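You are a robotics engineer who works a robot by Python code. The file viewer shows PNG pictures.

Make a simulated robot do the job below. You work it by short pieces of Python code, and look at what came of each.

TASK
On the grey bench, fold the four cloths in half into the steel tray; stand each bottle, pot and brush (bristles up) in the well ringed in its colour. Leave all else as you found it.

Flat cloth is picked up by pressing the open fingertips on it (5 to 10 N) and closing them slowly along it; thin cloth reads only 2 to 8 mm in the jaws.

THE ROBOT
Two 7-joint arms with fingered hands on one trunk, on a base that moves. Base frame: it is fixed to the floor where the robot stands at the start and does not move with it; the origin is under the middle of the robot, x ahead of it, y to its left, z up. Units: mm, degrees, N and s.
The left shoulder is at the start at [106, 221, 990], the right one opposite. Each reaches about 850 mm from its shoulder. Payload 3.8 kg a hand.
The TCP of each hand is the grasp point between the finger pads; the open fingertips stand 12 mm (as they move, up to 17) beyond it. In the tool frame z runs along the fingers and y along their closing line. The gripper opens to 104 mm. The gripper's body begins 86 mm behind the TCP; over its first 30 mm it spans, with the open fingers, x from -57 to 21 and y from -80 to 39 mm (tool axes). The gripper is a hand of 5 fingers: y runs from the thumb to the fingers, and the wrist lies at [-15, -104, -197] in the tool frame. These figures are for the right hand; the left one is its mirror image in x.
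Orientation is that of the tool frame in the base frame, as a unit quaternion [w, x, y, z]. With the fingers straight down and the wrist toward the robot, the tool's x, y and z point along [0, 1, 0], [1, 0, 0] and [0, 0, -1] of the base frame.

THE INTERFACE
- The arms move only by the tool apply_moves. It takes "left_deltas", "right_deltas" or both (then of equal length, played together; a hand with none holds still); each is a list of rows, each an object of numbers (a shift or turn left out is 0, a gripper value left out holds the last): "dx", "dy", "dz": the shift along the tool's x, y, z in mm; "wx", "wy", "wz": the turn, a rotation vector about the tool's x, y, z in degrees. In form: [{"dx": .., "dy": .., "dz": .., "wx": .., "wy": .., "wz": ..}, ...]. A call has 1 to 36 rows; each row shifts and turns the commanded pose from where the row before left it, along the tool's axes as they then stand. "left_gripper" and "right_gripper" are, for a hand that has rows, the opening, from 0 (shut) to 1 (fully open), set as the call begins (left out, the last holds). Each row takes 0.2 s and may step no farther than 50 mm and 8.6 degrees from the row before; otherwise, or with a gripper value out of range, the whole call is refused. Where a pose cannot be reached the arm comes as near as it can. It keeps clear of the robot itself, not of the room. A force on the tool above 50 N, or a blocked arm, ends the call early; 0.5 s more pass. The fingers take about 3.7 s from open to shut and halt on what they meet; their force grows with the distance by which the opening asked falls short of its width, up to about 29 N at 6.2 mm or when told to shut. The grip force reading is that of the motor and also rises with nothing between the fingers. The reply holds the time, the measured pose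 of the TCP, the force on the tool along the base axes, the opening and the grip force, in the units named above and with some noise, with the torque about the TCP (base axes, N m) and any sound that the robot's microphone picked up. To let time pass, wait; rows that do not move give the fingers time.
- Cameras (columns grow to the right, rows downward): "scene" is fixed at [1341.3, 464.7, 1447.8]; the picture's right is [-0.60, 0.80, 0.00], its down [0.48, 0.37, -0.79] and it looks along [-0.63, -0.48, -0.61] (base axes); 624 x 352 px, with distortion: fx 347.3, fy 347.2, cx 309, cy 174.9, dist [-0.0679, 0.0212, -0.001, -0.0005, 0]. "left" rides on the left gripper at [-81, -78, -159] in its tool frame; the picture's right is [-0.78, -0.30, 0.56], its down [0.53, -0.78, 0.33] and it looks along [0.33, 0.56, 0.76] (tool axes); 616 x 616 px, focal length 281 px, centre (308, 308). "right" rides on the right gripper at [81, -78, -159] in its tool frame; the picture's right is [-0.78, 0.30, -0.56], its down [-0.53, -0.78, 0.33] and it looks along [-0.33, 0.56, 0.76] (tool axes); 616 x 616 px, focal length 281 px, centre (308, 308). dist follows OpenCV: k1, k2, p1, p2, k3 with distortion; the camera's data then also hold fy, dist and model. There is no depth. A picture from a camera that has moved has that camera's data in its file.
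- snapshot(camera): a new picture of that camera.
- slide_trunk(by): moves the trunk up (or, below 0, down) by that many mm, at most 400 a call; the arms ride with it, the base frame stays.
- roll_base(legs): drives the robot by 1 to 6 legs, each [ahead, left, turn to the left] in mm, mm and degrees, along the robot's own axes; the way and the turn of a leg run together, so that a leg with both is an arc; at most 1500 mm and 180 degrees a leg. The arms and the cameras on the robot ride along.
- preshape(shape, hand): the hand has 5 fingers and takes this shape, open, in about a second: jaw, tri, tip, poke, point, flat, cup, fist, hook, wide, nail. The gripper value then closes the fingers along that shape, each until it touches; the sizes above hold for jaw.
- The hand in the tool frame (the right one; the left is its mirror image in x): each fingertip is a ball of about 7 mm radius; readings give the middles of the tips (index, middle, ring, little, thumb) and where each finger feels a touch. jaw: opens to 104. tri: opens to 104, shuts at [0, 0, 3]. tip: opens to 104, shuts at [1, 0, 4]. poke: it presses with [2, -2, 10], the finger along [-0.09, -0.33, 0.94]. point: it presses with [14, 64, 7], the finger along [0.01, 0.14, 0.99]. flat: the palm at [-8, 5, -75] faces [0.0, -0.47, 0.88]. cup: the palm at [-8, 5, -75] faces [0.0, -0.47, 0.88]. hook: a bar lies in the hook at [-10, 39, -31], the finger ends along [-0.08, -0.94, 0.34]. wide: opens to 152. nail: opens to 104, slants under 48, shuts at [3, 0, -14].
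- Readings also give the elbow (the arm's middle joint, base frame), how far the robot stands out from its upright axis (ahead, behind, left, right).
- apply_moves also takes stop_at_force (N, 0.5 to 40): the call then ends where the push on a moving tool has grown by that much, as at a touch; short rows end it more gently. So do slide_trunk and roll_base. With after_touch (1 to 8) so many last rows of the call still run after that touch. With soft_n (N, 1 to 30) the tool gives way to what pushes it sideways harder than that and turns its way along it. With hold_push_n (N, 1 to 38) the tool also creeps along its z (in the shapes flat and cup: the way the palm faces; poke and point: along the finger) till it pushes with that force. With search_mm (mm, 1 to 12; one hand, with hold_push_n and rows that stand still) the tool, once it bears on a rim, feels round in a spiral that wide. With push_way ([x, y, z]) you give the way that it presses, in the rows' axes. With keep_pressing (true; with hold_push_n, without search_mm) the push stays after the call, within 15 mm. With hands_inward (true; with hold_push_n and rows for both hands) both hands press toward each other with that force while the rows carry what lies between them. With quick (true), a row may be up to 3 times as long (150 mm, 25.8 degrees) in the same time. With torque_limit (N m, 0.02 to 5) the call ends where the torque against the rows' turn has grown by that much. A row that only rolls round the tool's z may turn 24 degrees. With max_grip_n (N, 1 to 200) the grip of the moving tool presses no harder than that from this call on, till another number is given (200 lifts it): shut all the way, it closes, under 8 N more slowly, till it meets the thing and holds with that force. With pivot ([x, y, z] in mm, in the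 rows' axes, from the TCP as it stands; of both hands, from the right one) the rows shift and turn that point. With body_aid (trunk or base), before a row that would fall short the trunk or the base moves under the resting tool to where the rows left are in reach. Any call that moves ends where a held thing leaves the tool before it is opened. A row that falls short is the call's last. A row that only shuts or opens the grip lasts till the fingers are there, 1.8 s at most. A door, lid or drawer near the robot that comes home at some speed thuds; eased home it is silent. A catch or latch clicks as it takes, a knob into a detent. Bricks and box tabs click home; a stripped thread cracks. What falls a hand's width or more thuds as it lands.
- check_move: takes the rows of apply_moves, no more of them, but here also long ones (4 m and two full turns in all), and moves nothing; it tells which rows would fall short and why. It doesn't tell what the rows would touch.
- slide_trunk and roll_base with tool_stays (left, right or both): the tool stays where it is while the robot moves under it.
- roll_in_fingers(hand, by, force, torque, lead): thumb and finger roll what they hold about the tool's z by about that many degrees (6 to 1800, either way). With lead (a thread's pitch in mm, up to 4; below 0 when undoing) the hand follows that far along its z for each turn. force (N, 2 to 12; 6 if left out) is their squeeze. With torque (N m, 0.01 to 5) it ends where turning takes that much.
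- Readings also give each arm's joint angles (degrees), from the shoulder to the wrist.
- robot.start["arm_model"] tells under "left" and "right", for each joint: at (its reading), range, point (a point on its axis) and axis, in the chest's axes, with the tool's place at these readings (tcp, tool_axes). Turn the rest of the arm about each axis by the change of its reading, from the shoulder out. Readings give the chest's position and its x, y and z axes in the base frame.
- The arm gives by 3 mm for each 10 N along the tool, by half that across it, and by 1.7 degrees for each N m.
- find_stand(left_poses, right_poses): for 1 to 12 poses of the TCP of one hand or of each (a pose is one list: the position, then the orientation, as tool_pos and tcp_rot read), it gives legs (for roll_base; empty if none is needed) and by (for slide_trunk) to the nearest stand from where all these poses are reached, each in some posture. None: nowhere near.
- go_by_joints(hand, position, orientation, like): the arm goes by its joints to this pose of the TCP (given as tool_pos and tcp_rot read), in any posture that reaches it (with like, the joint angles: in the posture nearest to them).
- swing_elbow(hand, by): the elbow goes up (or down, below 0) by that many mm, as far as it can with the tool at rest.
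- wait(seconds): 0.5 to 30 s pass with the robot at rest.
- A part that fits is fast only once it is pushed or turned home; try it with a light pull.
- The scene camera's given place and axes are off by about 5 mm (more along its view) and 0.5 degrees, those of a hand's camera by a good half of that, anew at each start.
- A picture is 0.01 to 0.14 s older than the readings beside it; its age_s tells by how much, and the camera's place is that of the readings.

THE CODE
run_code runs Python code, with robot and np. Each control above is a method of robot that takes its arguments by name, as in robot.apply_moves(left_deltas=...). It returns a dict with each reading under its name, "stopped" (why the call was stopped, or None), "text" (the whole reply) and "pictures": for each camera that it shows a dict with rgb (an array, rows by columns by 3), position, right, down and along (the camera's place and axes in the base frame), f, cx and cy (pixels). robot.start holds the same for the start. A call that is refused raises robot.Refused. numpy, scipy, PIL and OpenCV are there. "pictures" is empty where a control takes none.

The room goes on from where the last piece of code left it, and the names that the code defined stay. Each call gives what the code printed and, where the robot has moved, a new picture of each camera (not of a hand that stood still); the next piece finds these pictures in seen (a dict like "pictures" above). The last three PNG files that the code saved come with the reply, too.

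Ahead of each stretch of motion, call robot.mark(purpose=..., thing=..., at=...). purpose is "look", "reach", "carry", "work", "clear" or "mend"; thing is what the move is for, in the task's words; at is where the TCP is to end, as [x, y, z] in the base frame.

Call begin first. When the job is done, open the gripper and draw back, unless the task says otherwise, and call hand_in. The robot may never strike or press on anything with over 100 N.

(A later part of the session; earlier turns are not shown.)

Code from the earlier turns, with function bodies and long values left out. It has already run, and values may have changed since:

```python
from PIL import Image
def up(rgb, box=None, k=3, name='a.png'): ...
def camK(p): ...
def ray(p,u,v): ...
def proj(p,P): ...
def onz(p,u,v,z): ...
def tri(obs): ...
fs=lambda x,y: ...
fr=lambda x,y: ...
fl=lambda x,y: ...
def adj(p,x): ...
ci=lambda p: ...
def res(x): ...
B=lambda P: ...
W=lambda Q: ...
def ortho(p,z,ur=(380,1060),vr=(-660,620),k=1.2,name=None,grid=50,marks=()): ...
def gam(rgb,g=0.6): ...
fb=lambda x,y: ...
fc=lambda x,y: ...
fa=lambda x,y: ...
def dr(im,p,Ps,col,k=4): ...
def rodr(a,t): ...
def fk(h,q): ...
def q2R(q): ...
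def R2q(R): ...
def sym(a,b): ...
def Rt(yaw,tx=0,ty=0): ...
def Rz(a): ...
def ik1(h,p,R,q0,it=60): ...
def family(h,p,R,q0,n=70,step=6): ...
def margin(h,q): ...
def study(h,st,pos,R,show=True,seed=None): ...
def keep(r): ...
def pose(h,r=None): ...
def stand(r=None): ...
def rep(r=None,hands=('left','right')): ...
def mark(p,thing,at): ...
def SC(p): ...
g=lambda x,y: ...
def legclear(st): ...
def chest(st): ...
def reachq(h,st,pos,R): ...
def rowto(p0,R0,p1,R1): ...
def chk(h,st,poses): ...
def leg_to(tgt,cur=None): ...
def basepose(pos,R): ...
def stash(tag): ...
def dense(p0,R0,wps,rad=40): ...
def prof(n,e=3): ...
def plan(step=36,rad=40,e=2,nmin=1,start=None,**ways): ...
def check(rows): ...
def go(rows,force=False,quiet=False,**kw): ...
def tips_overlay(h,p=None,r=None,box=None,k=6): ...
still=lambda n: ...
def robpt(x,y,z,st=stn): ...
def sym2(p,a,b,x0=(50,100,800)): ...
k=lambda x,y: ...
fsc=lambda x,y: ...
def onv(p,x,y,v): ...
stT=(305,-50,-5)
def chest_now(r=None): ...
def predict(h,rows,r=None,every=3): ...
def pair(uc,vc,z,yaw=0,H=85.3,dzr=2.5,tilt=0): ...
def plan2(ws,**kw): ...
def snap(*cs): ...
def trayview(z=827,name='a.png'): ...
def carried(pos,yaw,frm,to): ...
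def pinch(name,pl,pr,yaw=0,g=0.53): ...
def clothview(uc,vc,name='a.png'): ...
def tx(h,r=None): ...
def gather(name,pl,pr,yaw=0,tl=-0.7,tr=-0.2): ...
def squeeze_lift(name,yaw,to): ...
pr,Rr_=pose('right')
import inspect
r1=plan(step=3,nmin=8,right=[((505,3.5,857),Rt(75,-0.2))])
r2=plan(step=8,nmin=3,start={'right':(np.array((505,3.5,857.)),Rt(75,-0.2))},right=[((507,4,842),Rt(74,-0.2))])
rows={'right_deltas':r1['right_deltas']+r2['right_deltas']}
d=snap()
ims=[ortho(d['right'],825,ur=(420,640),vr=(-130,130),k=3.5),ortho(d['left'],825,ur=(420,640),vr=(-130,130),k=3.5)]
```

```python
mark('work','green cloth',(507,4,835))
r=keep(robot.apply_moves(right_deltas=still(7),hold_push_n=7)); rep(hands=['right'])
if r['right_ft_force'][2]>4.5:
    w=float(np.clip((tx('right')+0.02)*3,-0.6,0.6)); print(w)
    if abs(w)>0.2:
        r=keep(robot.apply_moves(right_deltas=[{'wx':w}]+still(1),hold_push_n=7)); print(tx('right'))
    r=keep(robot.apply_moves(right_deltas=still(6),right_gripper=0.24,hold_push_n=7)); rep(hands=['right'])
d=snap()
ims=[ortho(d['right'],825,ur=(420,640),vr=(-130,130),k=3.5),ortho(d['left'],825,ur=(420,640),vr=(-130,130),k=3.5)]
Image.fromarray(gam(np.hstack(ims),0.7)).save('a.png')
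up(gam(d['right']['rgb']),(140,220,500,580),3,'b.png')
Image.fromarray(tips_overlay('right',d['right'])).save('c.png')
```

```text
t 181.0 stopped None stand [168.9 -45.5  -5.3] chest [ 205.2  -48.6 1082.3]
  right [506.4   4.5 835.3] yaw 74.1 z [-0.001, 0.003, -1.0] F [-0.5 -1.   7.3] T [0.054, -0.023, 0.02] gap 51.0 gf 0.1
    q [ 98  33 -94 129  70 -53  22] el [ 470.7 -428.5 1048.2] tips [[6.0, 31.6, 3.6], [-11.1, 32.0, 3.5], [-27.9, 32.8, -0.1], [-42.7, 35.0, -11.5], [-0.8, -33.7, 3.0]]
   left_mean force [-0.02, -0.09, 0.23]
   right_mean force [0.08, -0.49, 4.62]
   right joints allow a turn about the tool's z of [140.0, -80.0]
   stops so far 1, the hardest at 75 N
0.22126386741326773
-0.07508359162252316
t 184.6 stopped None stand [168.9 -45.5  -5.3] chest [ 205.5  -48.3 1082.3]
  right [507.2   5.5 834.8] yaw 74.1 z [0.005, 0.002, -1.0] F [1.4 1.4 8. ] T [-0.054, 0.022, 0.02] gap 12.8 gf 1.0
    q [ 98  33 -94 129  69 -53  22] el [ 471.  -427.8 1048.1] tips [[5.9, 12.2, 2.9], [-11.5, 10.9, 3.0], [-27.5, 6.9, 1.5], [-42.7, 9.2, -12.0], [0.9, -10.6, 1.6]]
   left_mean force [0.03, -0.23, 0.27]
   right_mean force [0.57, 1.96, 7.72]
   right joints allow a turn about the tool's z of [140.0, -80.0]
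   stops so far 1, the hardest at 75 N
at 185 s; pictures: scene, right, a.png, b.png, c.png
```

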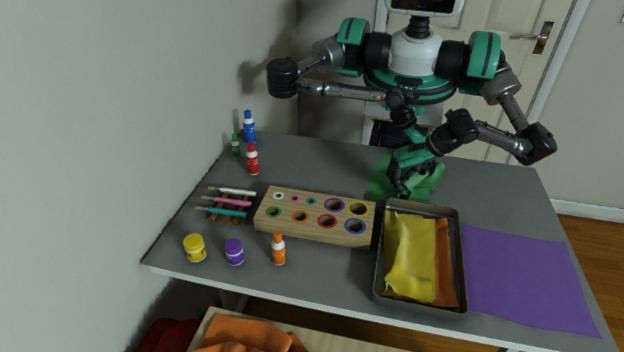

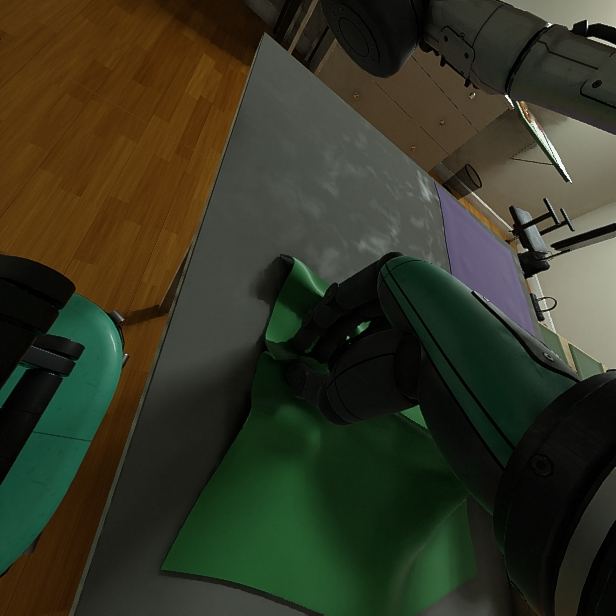

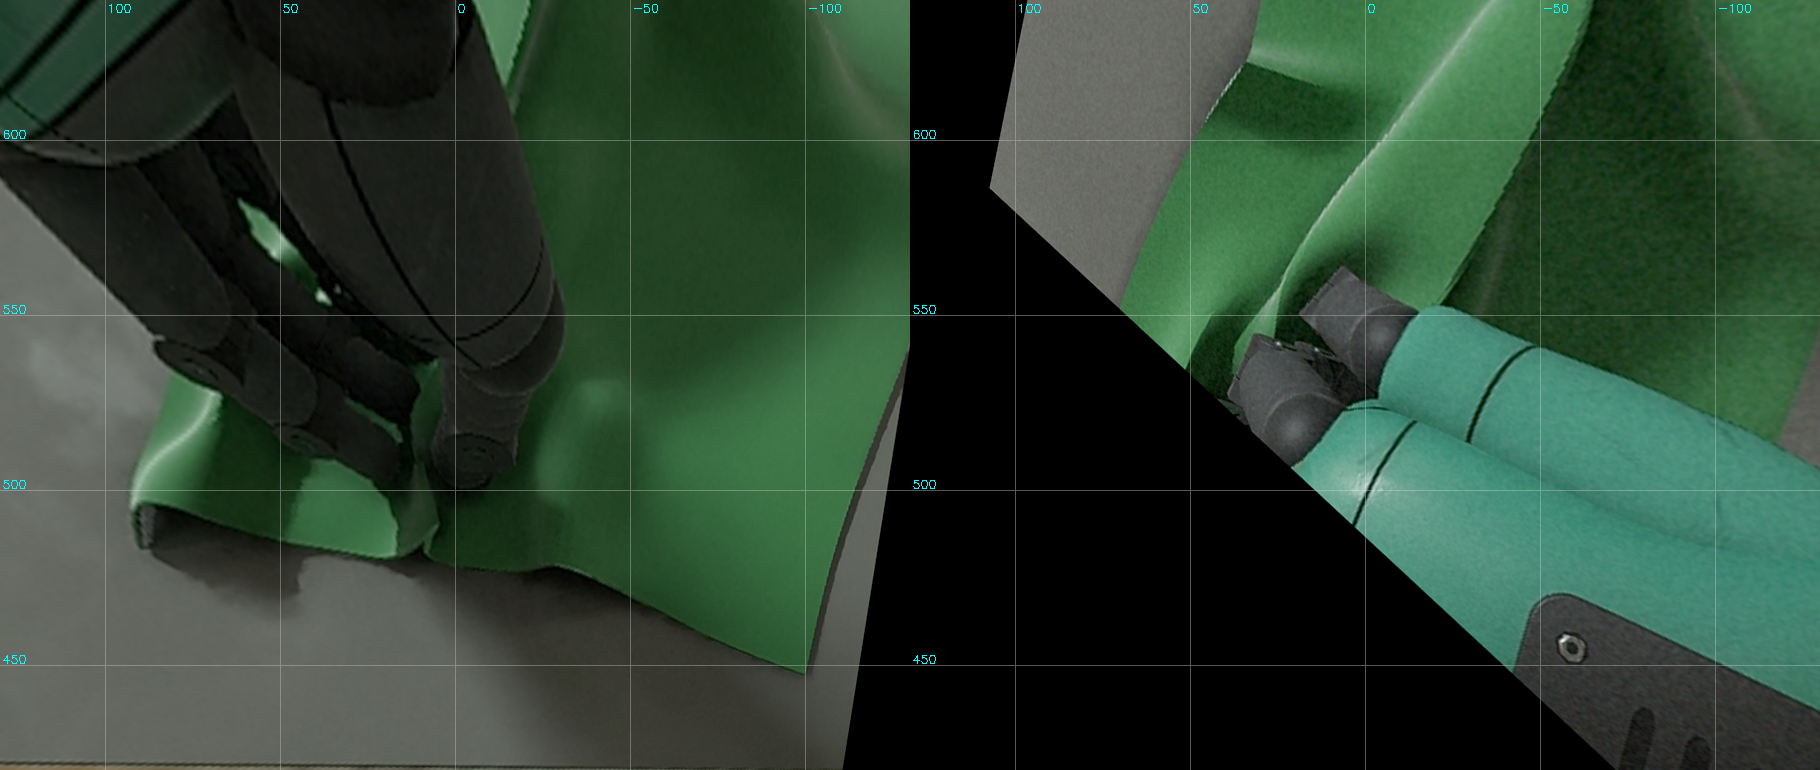

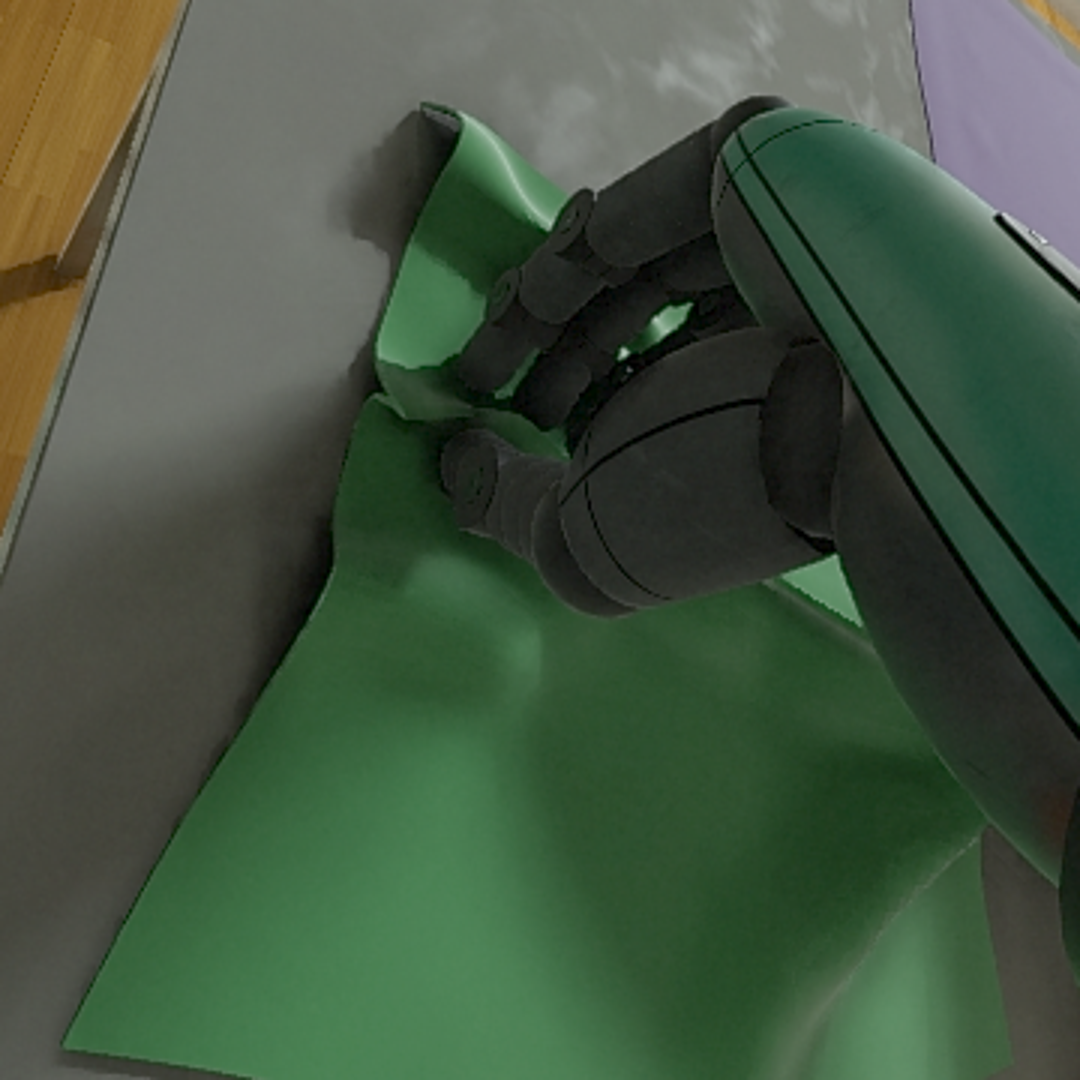

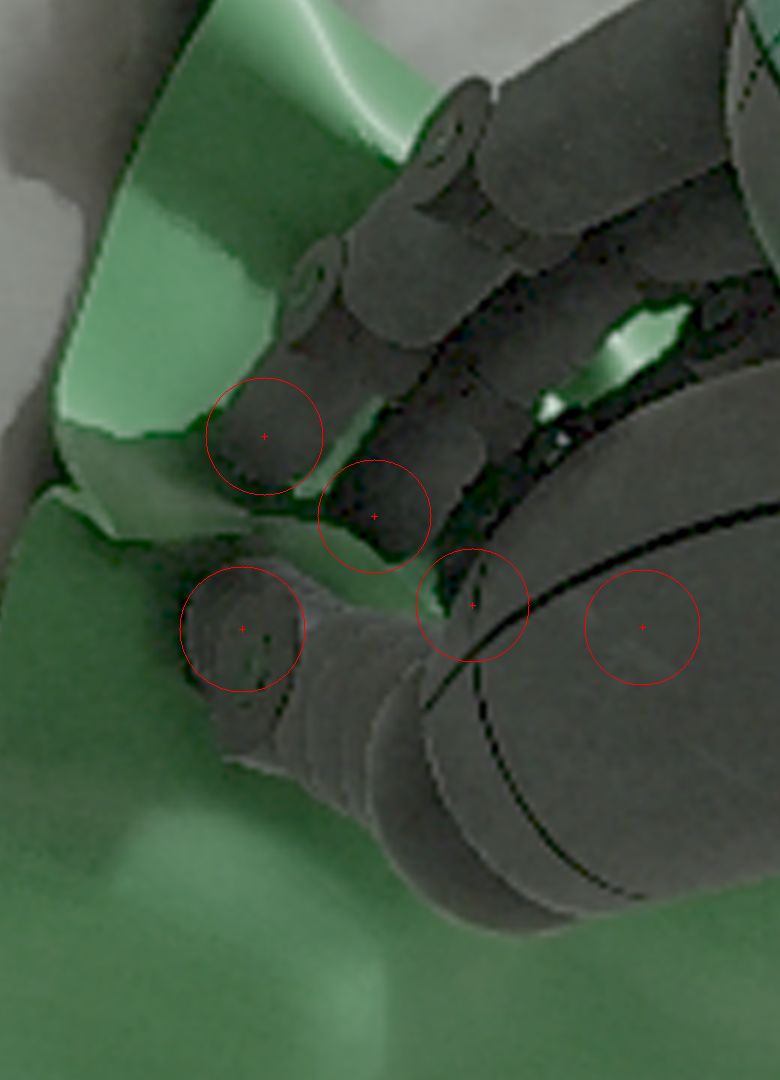

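```python
r=keep(robot.apply_moves(right_deltas=[{'dz':-3.6}])); rep(hands=['right'])
r=keep(robot.apply_moves(right_deltas=still(5),right_gripper=0,max_grip_n=14)); rep(hands=['right'])
print(r['text'][-700:])
d=snap('right')
up(gam(d['right']['rgb']),(140,220,500,580),3,'b.png')
Image.fromarray(tips_overlay('right',d['right'])).save('c.png')
```

```text
t 185.3 stopped None stand [168.8 -45.6  -5.3] chest [ 205.7  -48.4 1082.2]
  right [506.7   4.1 836. ] yaw 74.1 z [0.0, 0.0, -1.0] F [0.4 0.2 0.8] T [-0.018, -0.013, 0.02] gap 11.9 gf 0.6
    q [ 98  33 -93 129  70 -53  22] el [ 471.7 -429.1 1048. ] tips [[6.0, 13.2, 4.1], [-11.1, 11.1, 3.4], [-27.5, 6.9, 1.5], [-42.7, 9.2, -12.0], [0.1, -13.3, 2.9]]
   right joints allow a turn about the tool's z of [140.0, -80.0]
   stops so far 1, the hardest at 75 N
t 187.0 stopped None stand [168.9 -45.5  -5.3] chest [ 205.7  -48.4 1082.3]
  right [506.6   4.2 835.9] yaw 74.1 z [-0.001, -0.002, -1.0] F [-0.  -0.1  0.3] T [-0.001, 0.01, 0.01] gap 3.5 gf 13.8
    q [ 98  33 -93 129  70 -53  22] el [ 471.9 -428.3 1049. ] tips [[6.2, 9.7, 3.9], [-11.2, 5.3, 2.7], [-27.3, 4.1, 1.0], [-42.8, 4.7, -12.8], [1.1, -3.1, 0.4]]
   left_mean force [-0.04, -0.21, 0.29]
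   right_mean force [0.12, 0.05, 0.36]
   right joints allow a turn about the tool's z of [140.0, -80.0]
   stops so far 1, the hardest at 75 N
_mean force: [0.12, 0.05, 0.36]
right_torque: [0.0, 0.01, -0.01]
right_finger_gap: 3.5
right_finger_force: 13.8
right_shape: jaw
right_fingertips: [[6.2, 9.7, 3.9], [-11.2, 5.3, 2.7], [-27.3, 4.1, 1.0], [-42.8, 4.7, -12.8], [1.1, -3.1, 0.4]]
right_joint angles: [98.1, 32.8, -93.3, 129.2, 69.8, -53.1, 21.9]
right_elbow: [606.0, -197.2, 1049.0]
right joints allow a turn about the tool's z of: [140.0, -80.0]
trunk travel left (down, up): [-160.0, 297.0]
robot x, y, heading: [172.7, 27.7, 18.9]
stands out: [540.0, 370.0, 450.0, 410.0]
chest position: [207.5, 40.2, 1082.3]
chest axes: [[0.9204, 0.3172, -0.2284], [-0.3259, 0.9454, 0.0], [0.216, 0.0745, 0.9736]]
stops so far: 1, the hardest at 75 N
at 187 s; pictures: scene, right, b.png, c.png
```

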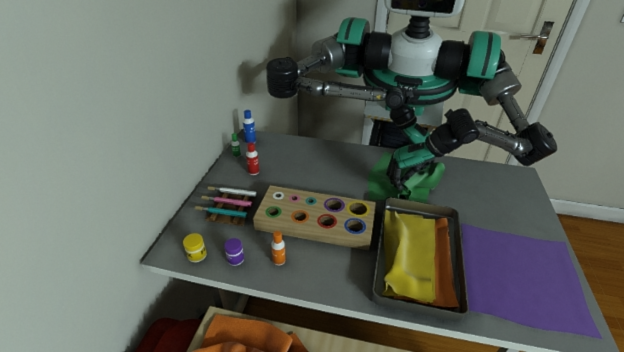

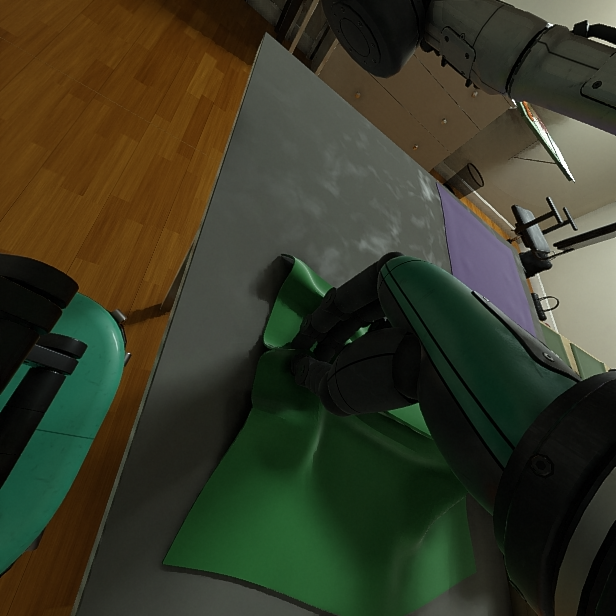

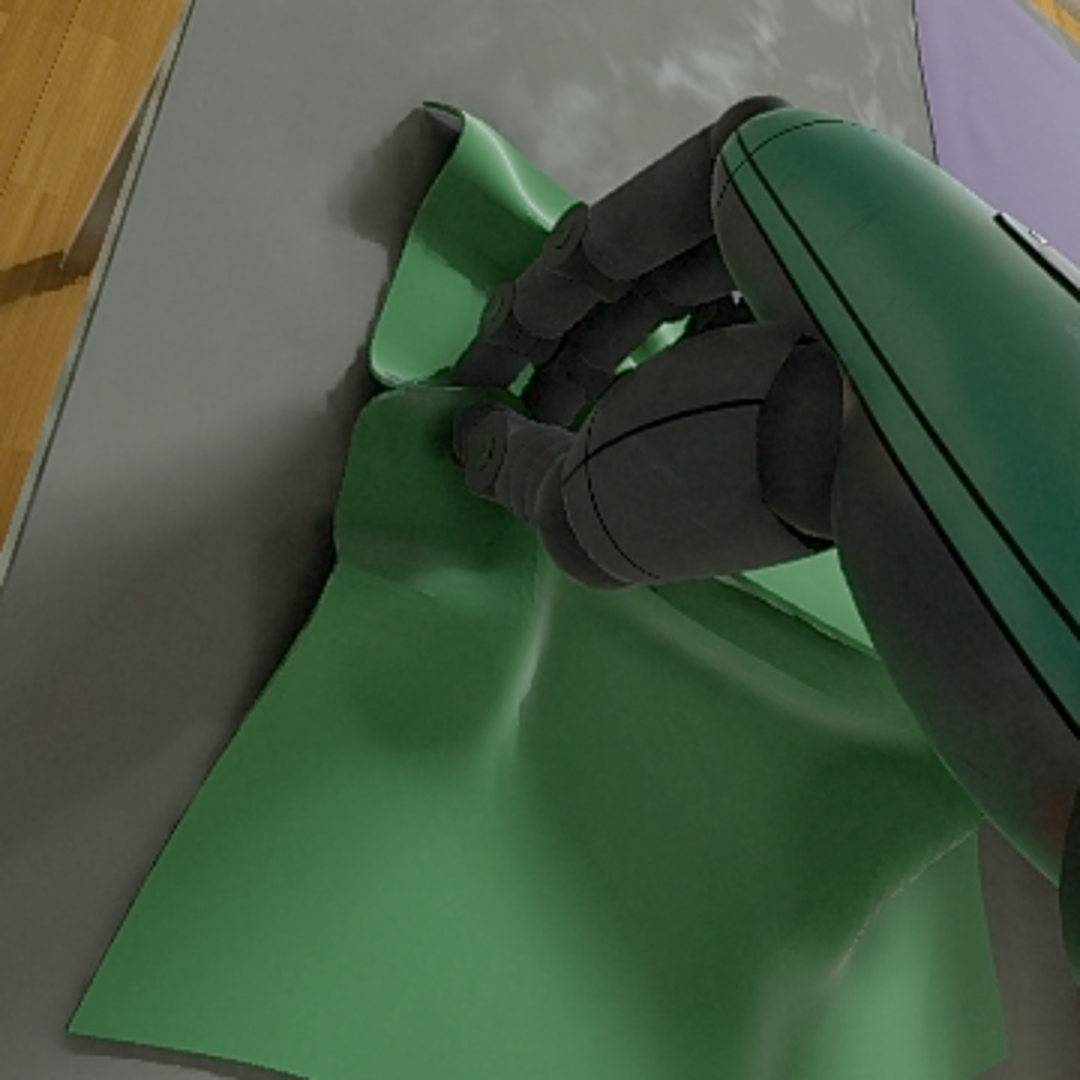

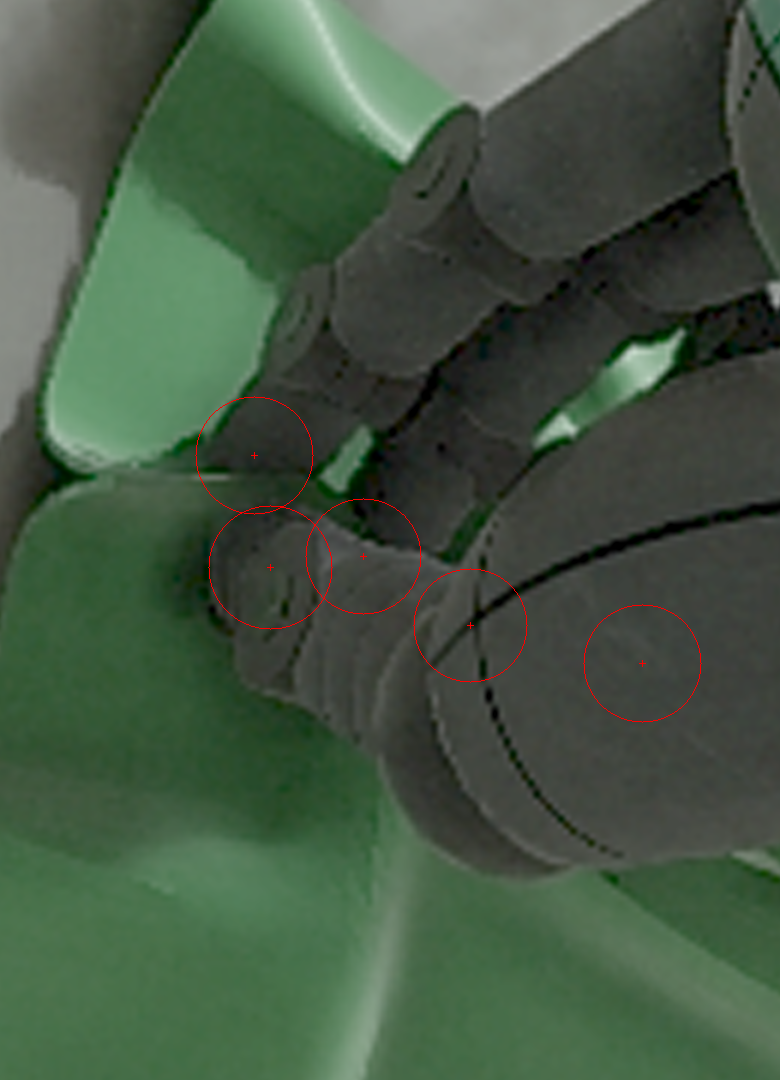

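```python
mark('carry','green cloth',(497,0,900))
rows=plan(step=12,left=[((647,-47,900),Rt(-102))],right=[((505,3,870),Rt(74)),((497,0,902),Rt(76))])
go(rows)
d=clothview(560,-10)
Image.fromarray(np.hstack([gam(d['left']['rgb']),gam(d['right']['rgb'])])).save('b.png')
```

```text
t 189.2 stopped None stand [168.9 -45.5  -5.3] chest [ 205.9  -48.3 1082.3]
  left [647.4 -47.3 900.5] yaw -102.0 z [-0.001, -0.002, -1.0] F [-0.9 -0.3  0.3] T [0.11, 0.013, -0.01] gap 0.9 gf 29.0
    q [ 71  33 -46 102  91 -90 -38] el [504.2 287.5 954.2] tips [[-5.3, 7.3, 4.2], [11.3, 10.2, 3.8], [27.9, 1.6, 0.3], [43.1, 4.4, -11.7], [2.8, 1.1, -1.3]]
  right [496.6   0.1 901.5] yaw 76.2 z [0.004, 0.001, -1.0] F [ 0.5 -0.2 -0.4] T [-0.055, 0.02, 0.0] gap 3.2 gf 13.8
    q [103  34 -85 131  82 -58  19] el [ 469.6 -433.7 1077.1] tips [[6.2, 9.7, 3.9], [-11.2, 5.3, 2.7], [-27.9, 3.0, 0.6], [-42.8, 4.7, -12.8], [1.1, -3.1, 0.4]]
   left joints allow a turn about the tool's z of [140.0, -100.0]
   right joints allow a turn about the tool's z of [160.0, -190.0]
   stops so far 1, the hardest at 75 N
at 190 s; pictures: scene, right, left, a.png, b.png
```

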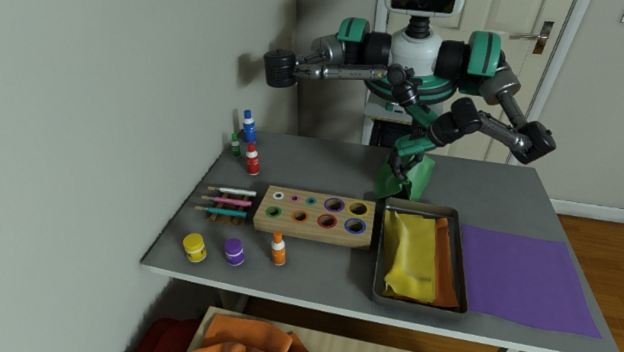

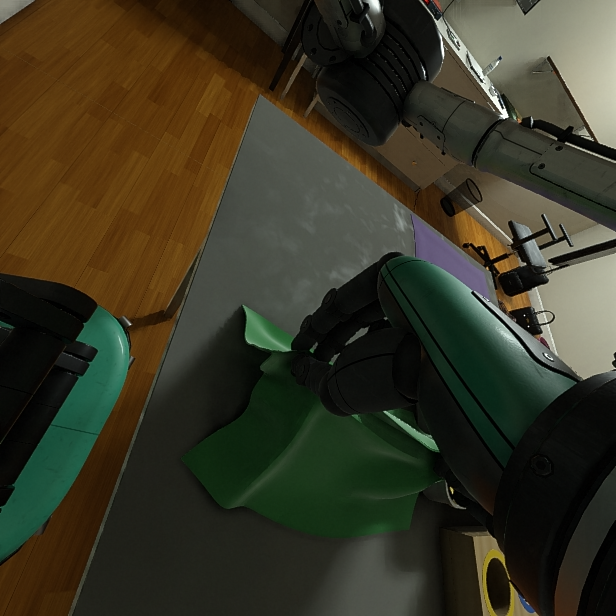

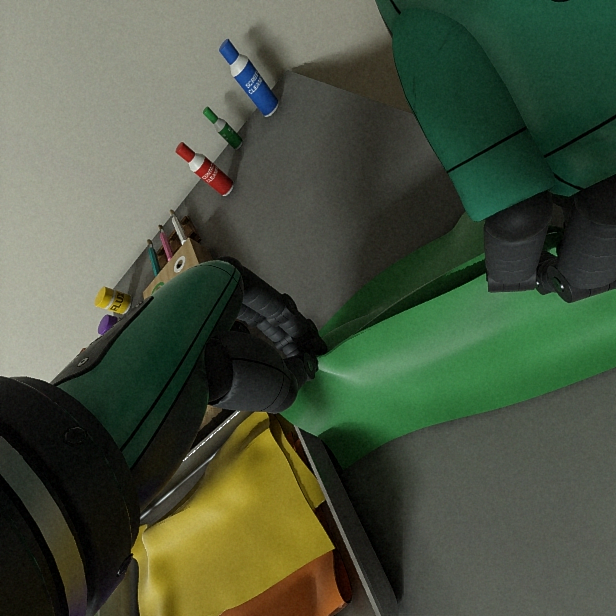

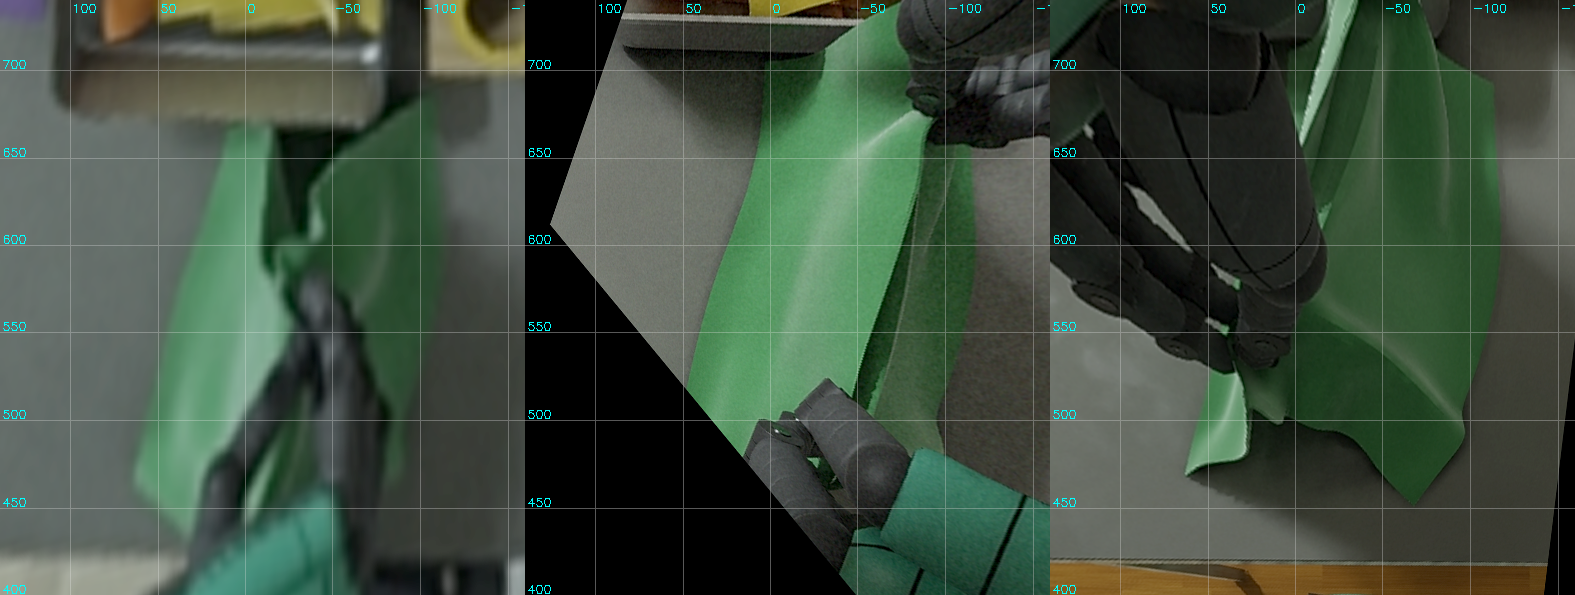

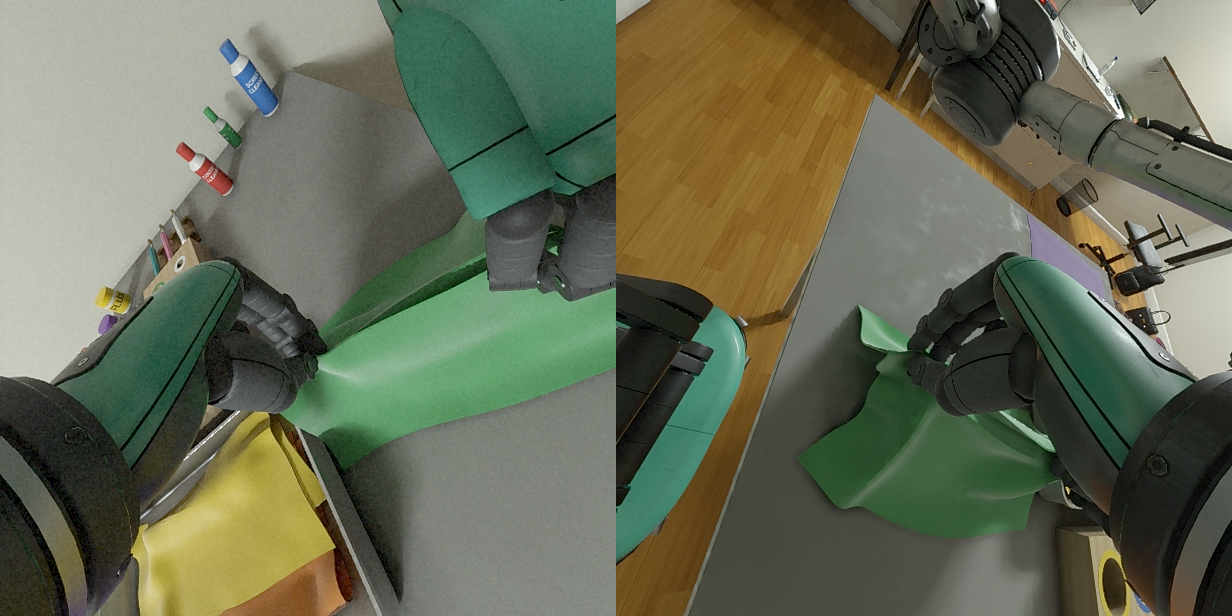

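```python
ws=[(585,-30,975,dict(H=79,yaw=-11,dzr=1.5)),(650,-42,1003,dict(H=79,yaw=-4,dzr=2)),(714,-55,1005,dict(H=79,yaw=0,dzr=2))]
rows=plan2(ws,step=26)
print(len(rows['left_deltas']),check(rows))
predict('left',rows,3);predict('right',rows,3)
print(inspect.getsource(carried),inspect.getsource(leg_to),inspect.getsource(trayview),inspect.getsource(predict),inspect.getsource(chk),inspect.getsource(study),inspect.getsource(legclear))
```

```text
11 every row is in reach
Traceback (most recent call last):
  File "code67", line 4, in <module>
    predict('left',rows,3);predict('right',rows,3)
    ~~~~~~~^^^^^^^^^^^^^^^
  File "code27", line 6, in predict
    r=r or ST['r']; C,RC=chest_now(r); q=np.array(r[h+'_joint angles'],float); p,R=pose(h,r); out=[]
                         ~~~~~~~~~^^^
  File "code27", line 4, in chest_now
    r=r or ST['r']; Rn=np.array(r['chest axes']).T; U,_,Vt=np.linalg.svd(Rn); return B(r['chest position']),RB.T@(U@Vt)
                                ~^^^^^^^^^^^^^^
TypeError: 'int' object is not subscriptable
at 190 s; pictures: scene
```

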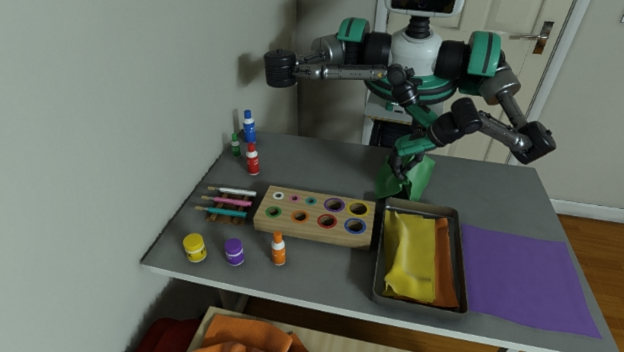

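```python
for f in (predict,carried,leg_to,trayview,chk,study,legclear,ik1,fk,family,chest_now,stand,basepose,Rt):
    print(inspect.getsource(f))
predict('left',rows,every=3);predict('right',rows,every=3)
```

```text
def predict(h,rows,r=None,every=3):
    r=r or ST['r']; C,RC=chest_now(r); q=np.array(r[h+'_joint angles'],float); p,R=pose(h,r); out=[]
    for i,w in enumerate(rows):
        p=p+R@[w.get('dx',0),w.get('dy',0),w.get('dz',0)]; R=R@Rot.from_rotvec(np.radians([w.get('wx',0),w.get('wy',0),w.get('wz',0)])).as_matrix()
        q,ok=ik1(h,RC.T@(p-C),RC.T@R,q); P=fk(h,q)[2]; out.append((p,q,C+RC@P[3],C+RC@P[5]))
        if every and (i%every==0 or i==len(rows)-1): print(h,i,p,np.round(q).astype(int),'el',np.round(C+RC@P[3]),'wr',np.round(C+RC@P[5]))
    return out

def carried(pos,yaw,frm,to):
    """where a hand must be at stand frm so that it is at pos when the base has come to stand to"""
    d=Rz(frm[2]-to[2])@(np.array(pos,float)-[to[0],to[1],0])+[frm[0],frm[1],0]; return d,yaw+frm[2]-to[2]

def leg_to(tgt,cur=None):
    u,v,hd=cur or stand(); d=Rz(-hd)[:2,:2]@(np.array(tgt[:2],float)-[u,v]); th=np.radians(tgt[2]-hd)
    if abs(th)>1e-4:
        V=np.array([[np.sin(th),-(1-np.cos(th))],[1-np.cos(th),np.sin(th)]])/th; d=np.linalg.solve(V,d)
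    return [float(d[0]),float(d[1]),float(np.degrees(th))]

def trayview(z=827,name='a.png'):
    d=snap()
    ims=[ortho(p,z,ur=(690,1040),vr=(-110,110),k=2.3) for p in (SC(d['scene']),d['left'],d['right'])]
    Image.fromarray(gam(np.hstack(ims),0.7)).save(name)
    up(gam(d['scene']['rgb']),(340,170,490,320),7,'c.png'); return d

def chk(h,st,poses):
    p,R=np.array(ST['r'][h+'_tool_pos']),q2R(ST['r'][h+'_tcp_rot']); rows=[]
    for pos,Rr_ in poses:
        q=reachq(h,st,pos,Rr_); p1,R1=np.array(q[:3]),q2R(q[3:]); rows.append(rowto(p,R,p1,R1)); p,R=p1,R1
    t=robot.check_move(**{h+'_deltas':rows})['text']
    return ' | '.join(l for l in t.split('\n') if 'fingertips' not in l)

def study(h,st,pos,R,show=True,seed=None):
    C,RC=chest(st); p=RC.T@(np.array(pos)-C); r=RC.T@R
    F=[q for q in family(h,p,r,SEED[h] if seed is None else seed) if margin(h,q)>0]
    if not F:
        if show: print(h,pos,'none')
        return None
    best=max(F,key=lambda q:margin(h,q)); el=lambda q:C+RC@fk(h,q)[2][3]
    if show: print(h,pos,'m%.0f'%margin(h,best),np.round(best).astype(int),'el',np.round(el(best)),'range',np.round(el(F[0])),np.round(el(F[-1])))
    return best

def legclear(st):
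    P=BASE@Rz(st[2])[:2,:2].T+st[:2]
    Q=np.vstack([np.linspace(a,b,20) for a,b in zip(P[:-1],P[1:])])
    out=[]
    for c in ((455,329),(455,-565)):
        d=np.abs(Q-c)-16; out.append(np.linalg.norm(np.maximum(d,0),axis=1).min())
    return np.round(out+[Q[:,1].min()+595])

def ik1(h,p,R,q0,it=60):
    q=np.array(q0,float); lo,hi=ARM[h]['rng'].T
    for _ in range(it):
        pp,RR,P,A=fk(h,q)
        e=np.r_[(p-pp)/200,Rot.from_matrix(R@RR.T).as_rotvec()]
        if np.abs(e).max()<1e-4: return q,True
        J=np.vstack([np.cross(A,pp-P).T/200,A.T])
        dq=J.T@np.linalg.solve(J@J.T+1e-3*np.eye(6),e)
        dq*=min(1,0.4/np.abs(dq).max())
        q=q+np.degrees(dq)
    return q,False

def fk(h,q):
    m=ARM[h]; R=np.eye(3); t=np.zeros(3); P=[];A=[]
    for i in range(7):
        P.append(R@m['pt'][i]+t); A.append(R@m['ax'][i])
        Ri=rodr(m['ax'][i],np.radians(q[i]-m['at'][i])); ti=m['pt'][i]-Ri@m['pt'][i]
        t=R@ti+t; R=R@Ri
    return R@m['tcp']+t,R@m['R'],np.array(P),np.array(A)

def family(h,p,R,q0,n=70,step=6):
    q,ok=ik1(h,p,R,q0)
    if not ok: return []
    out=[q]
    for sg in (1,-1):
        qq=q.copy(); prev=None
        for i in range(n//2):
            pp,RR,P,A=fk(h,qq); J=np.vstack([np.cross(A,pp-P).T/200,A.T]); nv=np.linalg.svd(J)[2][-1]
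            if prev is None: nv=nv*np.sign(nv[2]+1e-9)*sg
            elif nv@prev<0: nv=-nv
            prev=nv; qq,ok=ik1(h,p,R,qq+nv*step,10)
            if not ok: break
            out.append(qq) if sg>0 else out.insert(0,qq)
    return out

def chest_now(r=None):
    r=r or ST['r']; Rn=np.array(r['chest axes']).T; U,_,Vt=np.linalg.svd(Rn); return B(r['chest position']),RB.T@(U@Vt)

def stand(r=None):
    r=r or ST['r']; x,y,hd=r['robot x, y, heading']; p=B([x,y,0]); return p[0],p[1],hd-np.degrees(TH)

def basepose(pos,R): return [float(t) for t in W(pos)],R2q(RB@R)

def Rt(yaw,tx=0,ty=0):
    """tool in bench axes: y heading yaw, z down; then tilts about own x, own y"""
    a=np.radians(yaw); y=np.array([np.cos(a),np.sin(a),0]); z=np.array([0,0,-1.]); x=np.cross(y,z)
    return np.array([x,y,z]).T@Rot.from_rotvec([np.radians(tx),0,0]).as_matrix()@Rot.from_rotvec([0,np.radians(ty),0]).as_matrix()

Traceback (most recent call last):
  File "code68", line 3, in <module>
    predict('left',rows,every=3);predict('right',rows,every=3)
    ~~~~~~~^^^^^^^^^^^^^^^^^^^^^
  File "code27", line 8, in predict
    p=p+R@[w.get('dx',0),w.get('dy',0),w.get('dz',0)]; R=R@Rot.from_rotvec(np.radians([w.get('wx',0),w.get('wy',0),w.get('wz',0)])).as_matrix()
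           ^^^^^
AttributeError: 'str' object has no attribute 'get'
at 190 s; pictures: none, as the robot has not moved
```

```python
def pred(rows,every=4):
    return {h:predict(h,rows[h+'_deltas'],every=every) for h in('left','right') if h+'_deltas' in rows}
pred(rows)
mark('carry','green cloth',(850,-55,1005))
r=go(rows)
d=snap()
Image.fromarray(np.hstack([gam(d['left']['rgb']),gam(d['right']['rgb'])])).save('b.png')
up(gam(d['scene']['rgb']),(320,80,520,260),5,'c.png')
```

```text
left 0 [649.  -47.1 908.2] [ 72  32 -45 102  91 -90 -37] el [507. 286. 957.] wr [ 685.   52. 1105.]
left 4 [681.1 -45.8 980.9] [ 82  28 -43  92  94 -96 -35] el [532. 263. 998.] wr [ 713.   55. 1178.]
left 8 [ 769.5  -52.3 1004.3] [ 93  19 -46  67  89 -95 -42] el [ 552.  218. 1042.] wr [ 787.   52. 1201.]
left 10 [ 793.  -55. 1005.] [ 96  16 -47  58  88 -95 -45] el [ 555.  201. 1056.] wr [ 808.   49. 1202.]
right 0 [497.7  -1.5 909.3] [104  34 -84 131  84 -59  18] el [ 469. -434. 1080.] wr [ 487. -107. 1106.]
right 4 [525.6 -20.8 982.7] [108  36 -75 123 101 -65   4] el [ 463. -441. 1103.] wr [ 524. -126. 1180.]
right 8 [ 611.9  -48.3 1006.3] [106  32 -72 102 111 -74 -22] el [ 473. -426. 1098.] wr [ 624. -153. 1203.]
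right 10 [ 635.  -55. 1007.] [106  30 -72  96 112 -76 -27] el [ 478. -419. 1096.] wr [ 650. -159. 1204.]
t 192.4 stopped None stand [168.9 -45.5  -5.3] chest [ 205.5  -48.3 1083.3]
  left [ 792.5  -55.4 1003.9] yaw -90.0 z [-0.003, 0.007, -1.0] F [-0.2 -0.4  0.8] T [0.131, 0.026, 0.019] gap 0.6 gf 28.4
    q [ 95  16 -46  58  87 -95 -45] el [ 554.9  200.2 1055. ] tips [[-5.3, 7.3, 4.2], [10.9, 9.9, 5.0], [27.9, 1.6, 0.3], [43.1, 4.4, -11.7], [2.8, 1.1, -1.3]]
  right [ 635.1  -55.2 1005.8] yaw 90.0 z [-0.003, -0.005, -1.0] F [-0.1  0.1 -0.2] T [-0.001, -0.022, 0.02] gap 3.2 gf 14.2
    q [106  30 -72  96 112 -76 -28] el [ 477.9 -417.5 1096. ] tips [[6.2, 9.7, 3.9], [-11.2, 5.3, 2.7], [-27.9, 3.0, 0.6], [-42.8, 4.7, -12.8], [1.1, -3.1, 0.4]]
   left joints allow a turn about the tool's z of [20.0, -110.0]
   right joints allow a turn about the tool's z of [220.0, -100.0]
   stops so far 1, the hardest at 75 N
at 193 s; pictures: scene, right, left, b.png, c.png
```

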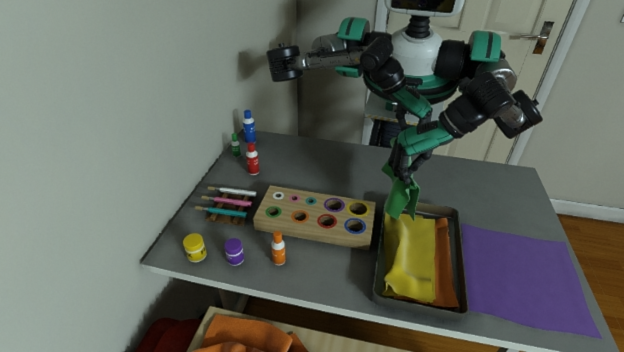

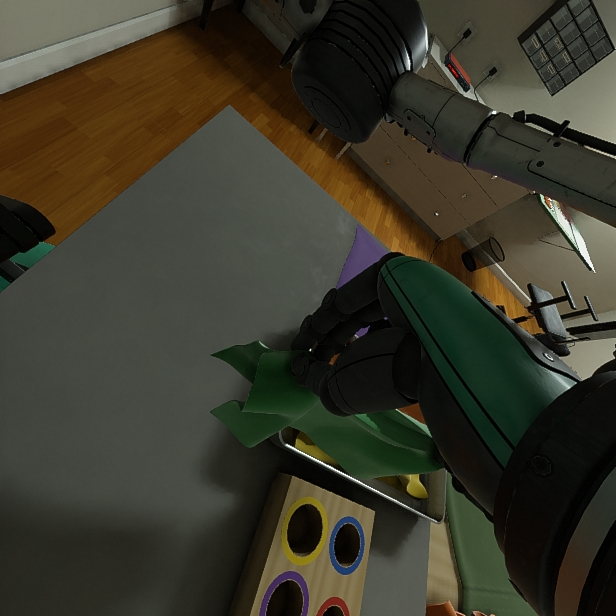

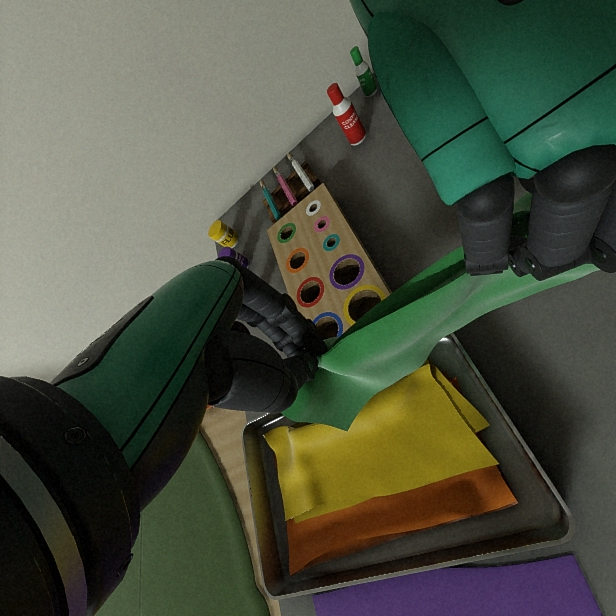

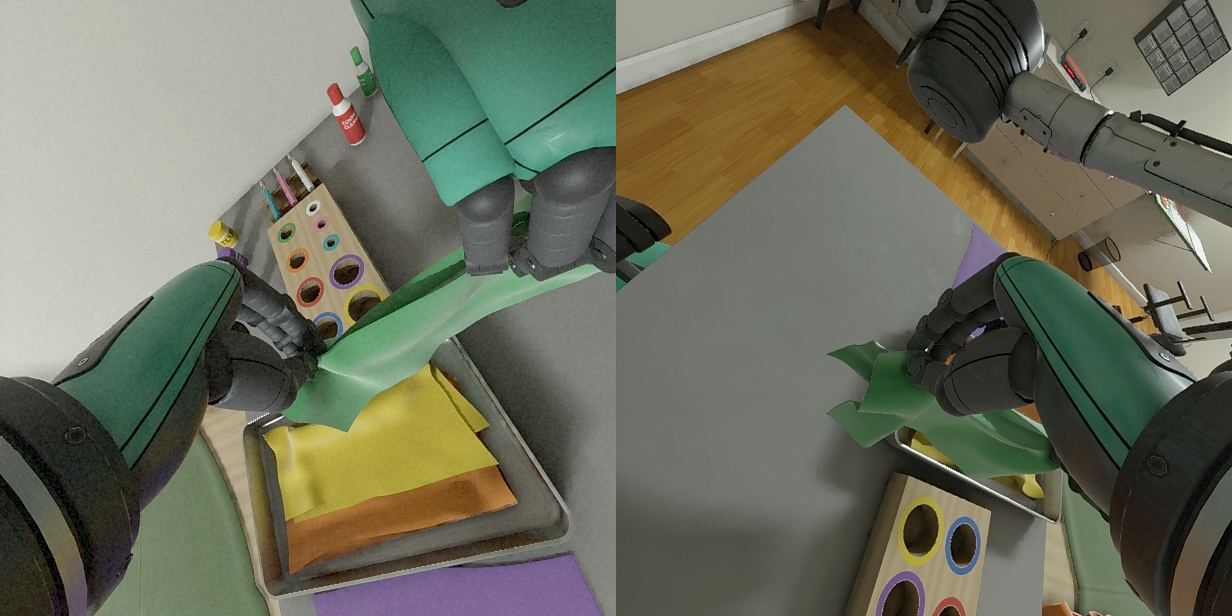

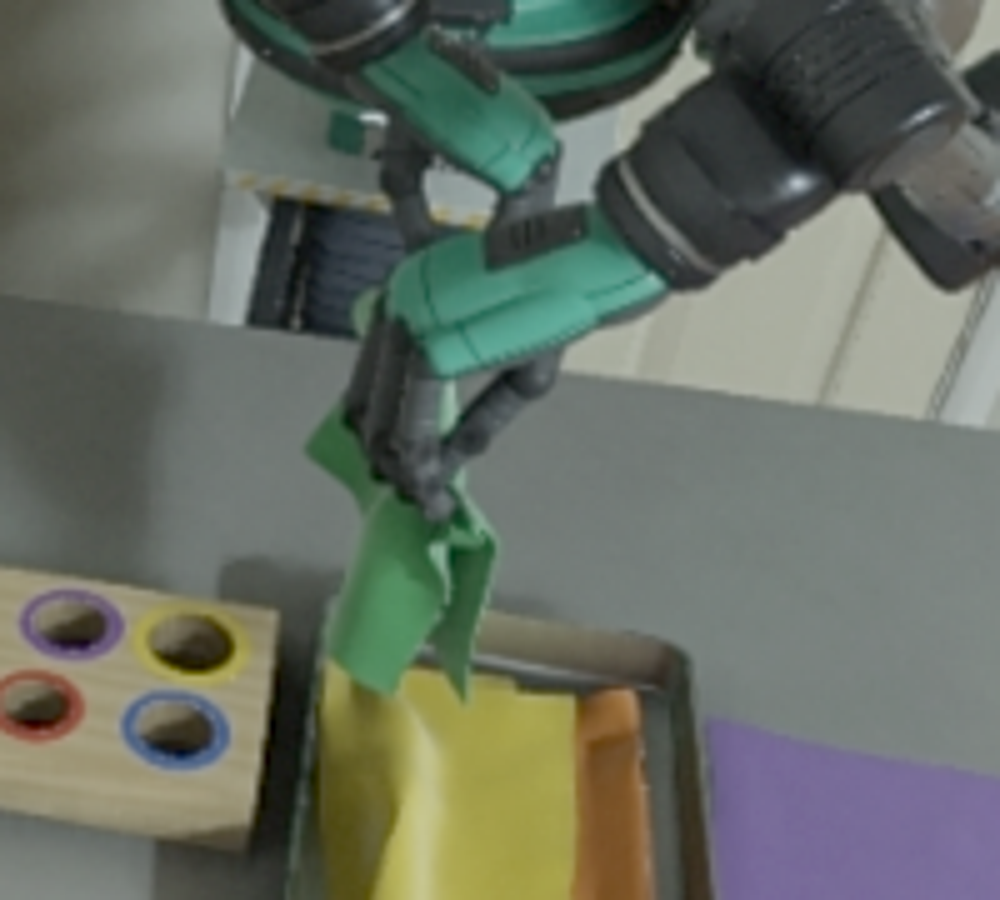

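```python
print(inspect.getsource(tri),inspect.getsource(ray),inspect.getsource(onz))
try:
    print(tri([SC(d['scene']),d['left']],[(412.8,219.6),(347,430)]))
except Exception as e: print(e)
print(legclear(np.array(stT)),leg_to(stT))
```

```text
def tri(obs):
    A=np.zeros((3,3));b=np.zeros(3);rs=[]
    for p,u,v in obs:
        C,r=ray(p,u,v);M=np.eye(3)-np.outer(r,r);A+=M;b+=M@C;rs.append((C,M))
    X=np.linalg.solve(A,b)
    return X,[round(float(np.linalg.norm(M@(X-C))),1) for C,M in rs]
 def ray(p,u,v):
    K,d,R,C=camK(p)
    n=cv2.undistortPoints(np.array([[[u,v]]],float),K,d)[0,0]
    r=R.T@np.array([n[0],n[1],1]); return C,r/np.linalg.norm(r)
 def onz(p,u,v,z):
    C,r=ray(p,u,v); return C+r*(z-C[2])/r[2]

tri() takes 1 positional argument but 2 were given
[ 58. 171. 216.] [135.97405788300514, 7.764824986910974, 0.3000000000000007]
at 193 s; pictures: none, as the robot has not moved
```

```python
X,e=tri([(SC(d['scene']),412.8,219.6),(d['left'],347,430)]); print(B(X),e)
mark('carry','green cloth',(928,-58,1004))
r=keep(robot.roll_base(legs=[leg_to((305,-48,-5))])); rep()
d2=snap()
Image.fromarray(np.hstack([gam(d2['left']['rgb']),gam(d2['right']['rgb'])])).save('b.png')
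up(gam(d2['scene']['rgb']),(320,130,520,320),5,'c.png')
ims=[ortho(p,885,ur=(690,1040),vr=(-130,110),k=2.1) for p in (SC(d2['scene']),d2['left'],d2['right'])]
Image.fromarray(gam(np.hstack(ims),0.7)).save('a.png')
```

```text
[832.4 -22.2 906.3] [0.7, 0.7]
t 195.0 stopped None stand [302.  -44.1  -4.5] chest [ 339.1  -49.3 1083.2]
  left [ 926.2  -51.4 1003.6] yaw -89.5 z [-0.003, 0.007, -1.0] F [-0.1 -0.3  0.4] T [0.099, 0.024, 0.02] gap 0.6 gf 29.2
    q [ 95  16 -46  58  87 -95 -45] el [ 685.9  201.5 1055. ] tips [[-5.3, 7.3, 4.2], [10.9, 9.9, 5.0], [27.9, 1.6, 0.3], [43.1, 4.4, -11.7], [2.8, 1.1, -1.3]]
  right [ 769.1  -52.8 1005.8] yaw 90.5 z [-0.001, -0.006, -1.0] F [ 0.1 -0.2 -0.3] T [-0.04, 0.015, -0.0] gap 3.2 gf 14.1
    q [106  30 -72  96 112 -76 -28] el [ 614.3 -416.3 1097. ] tips [[6.2, 9.7, 3.9], [-11.2, 5.3, 2.7], [-27.9, 3.0, 0.6], [-42.8, 4.7, -12.8], [1.1, -3.1, 0.4]]
   stops so far 1, the hardest at 75 N
at 195 s; pictures: scene, right, left, b.png, c.png, a.png
```

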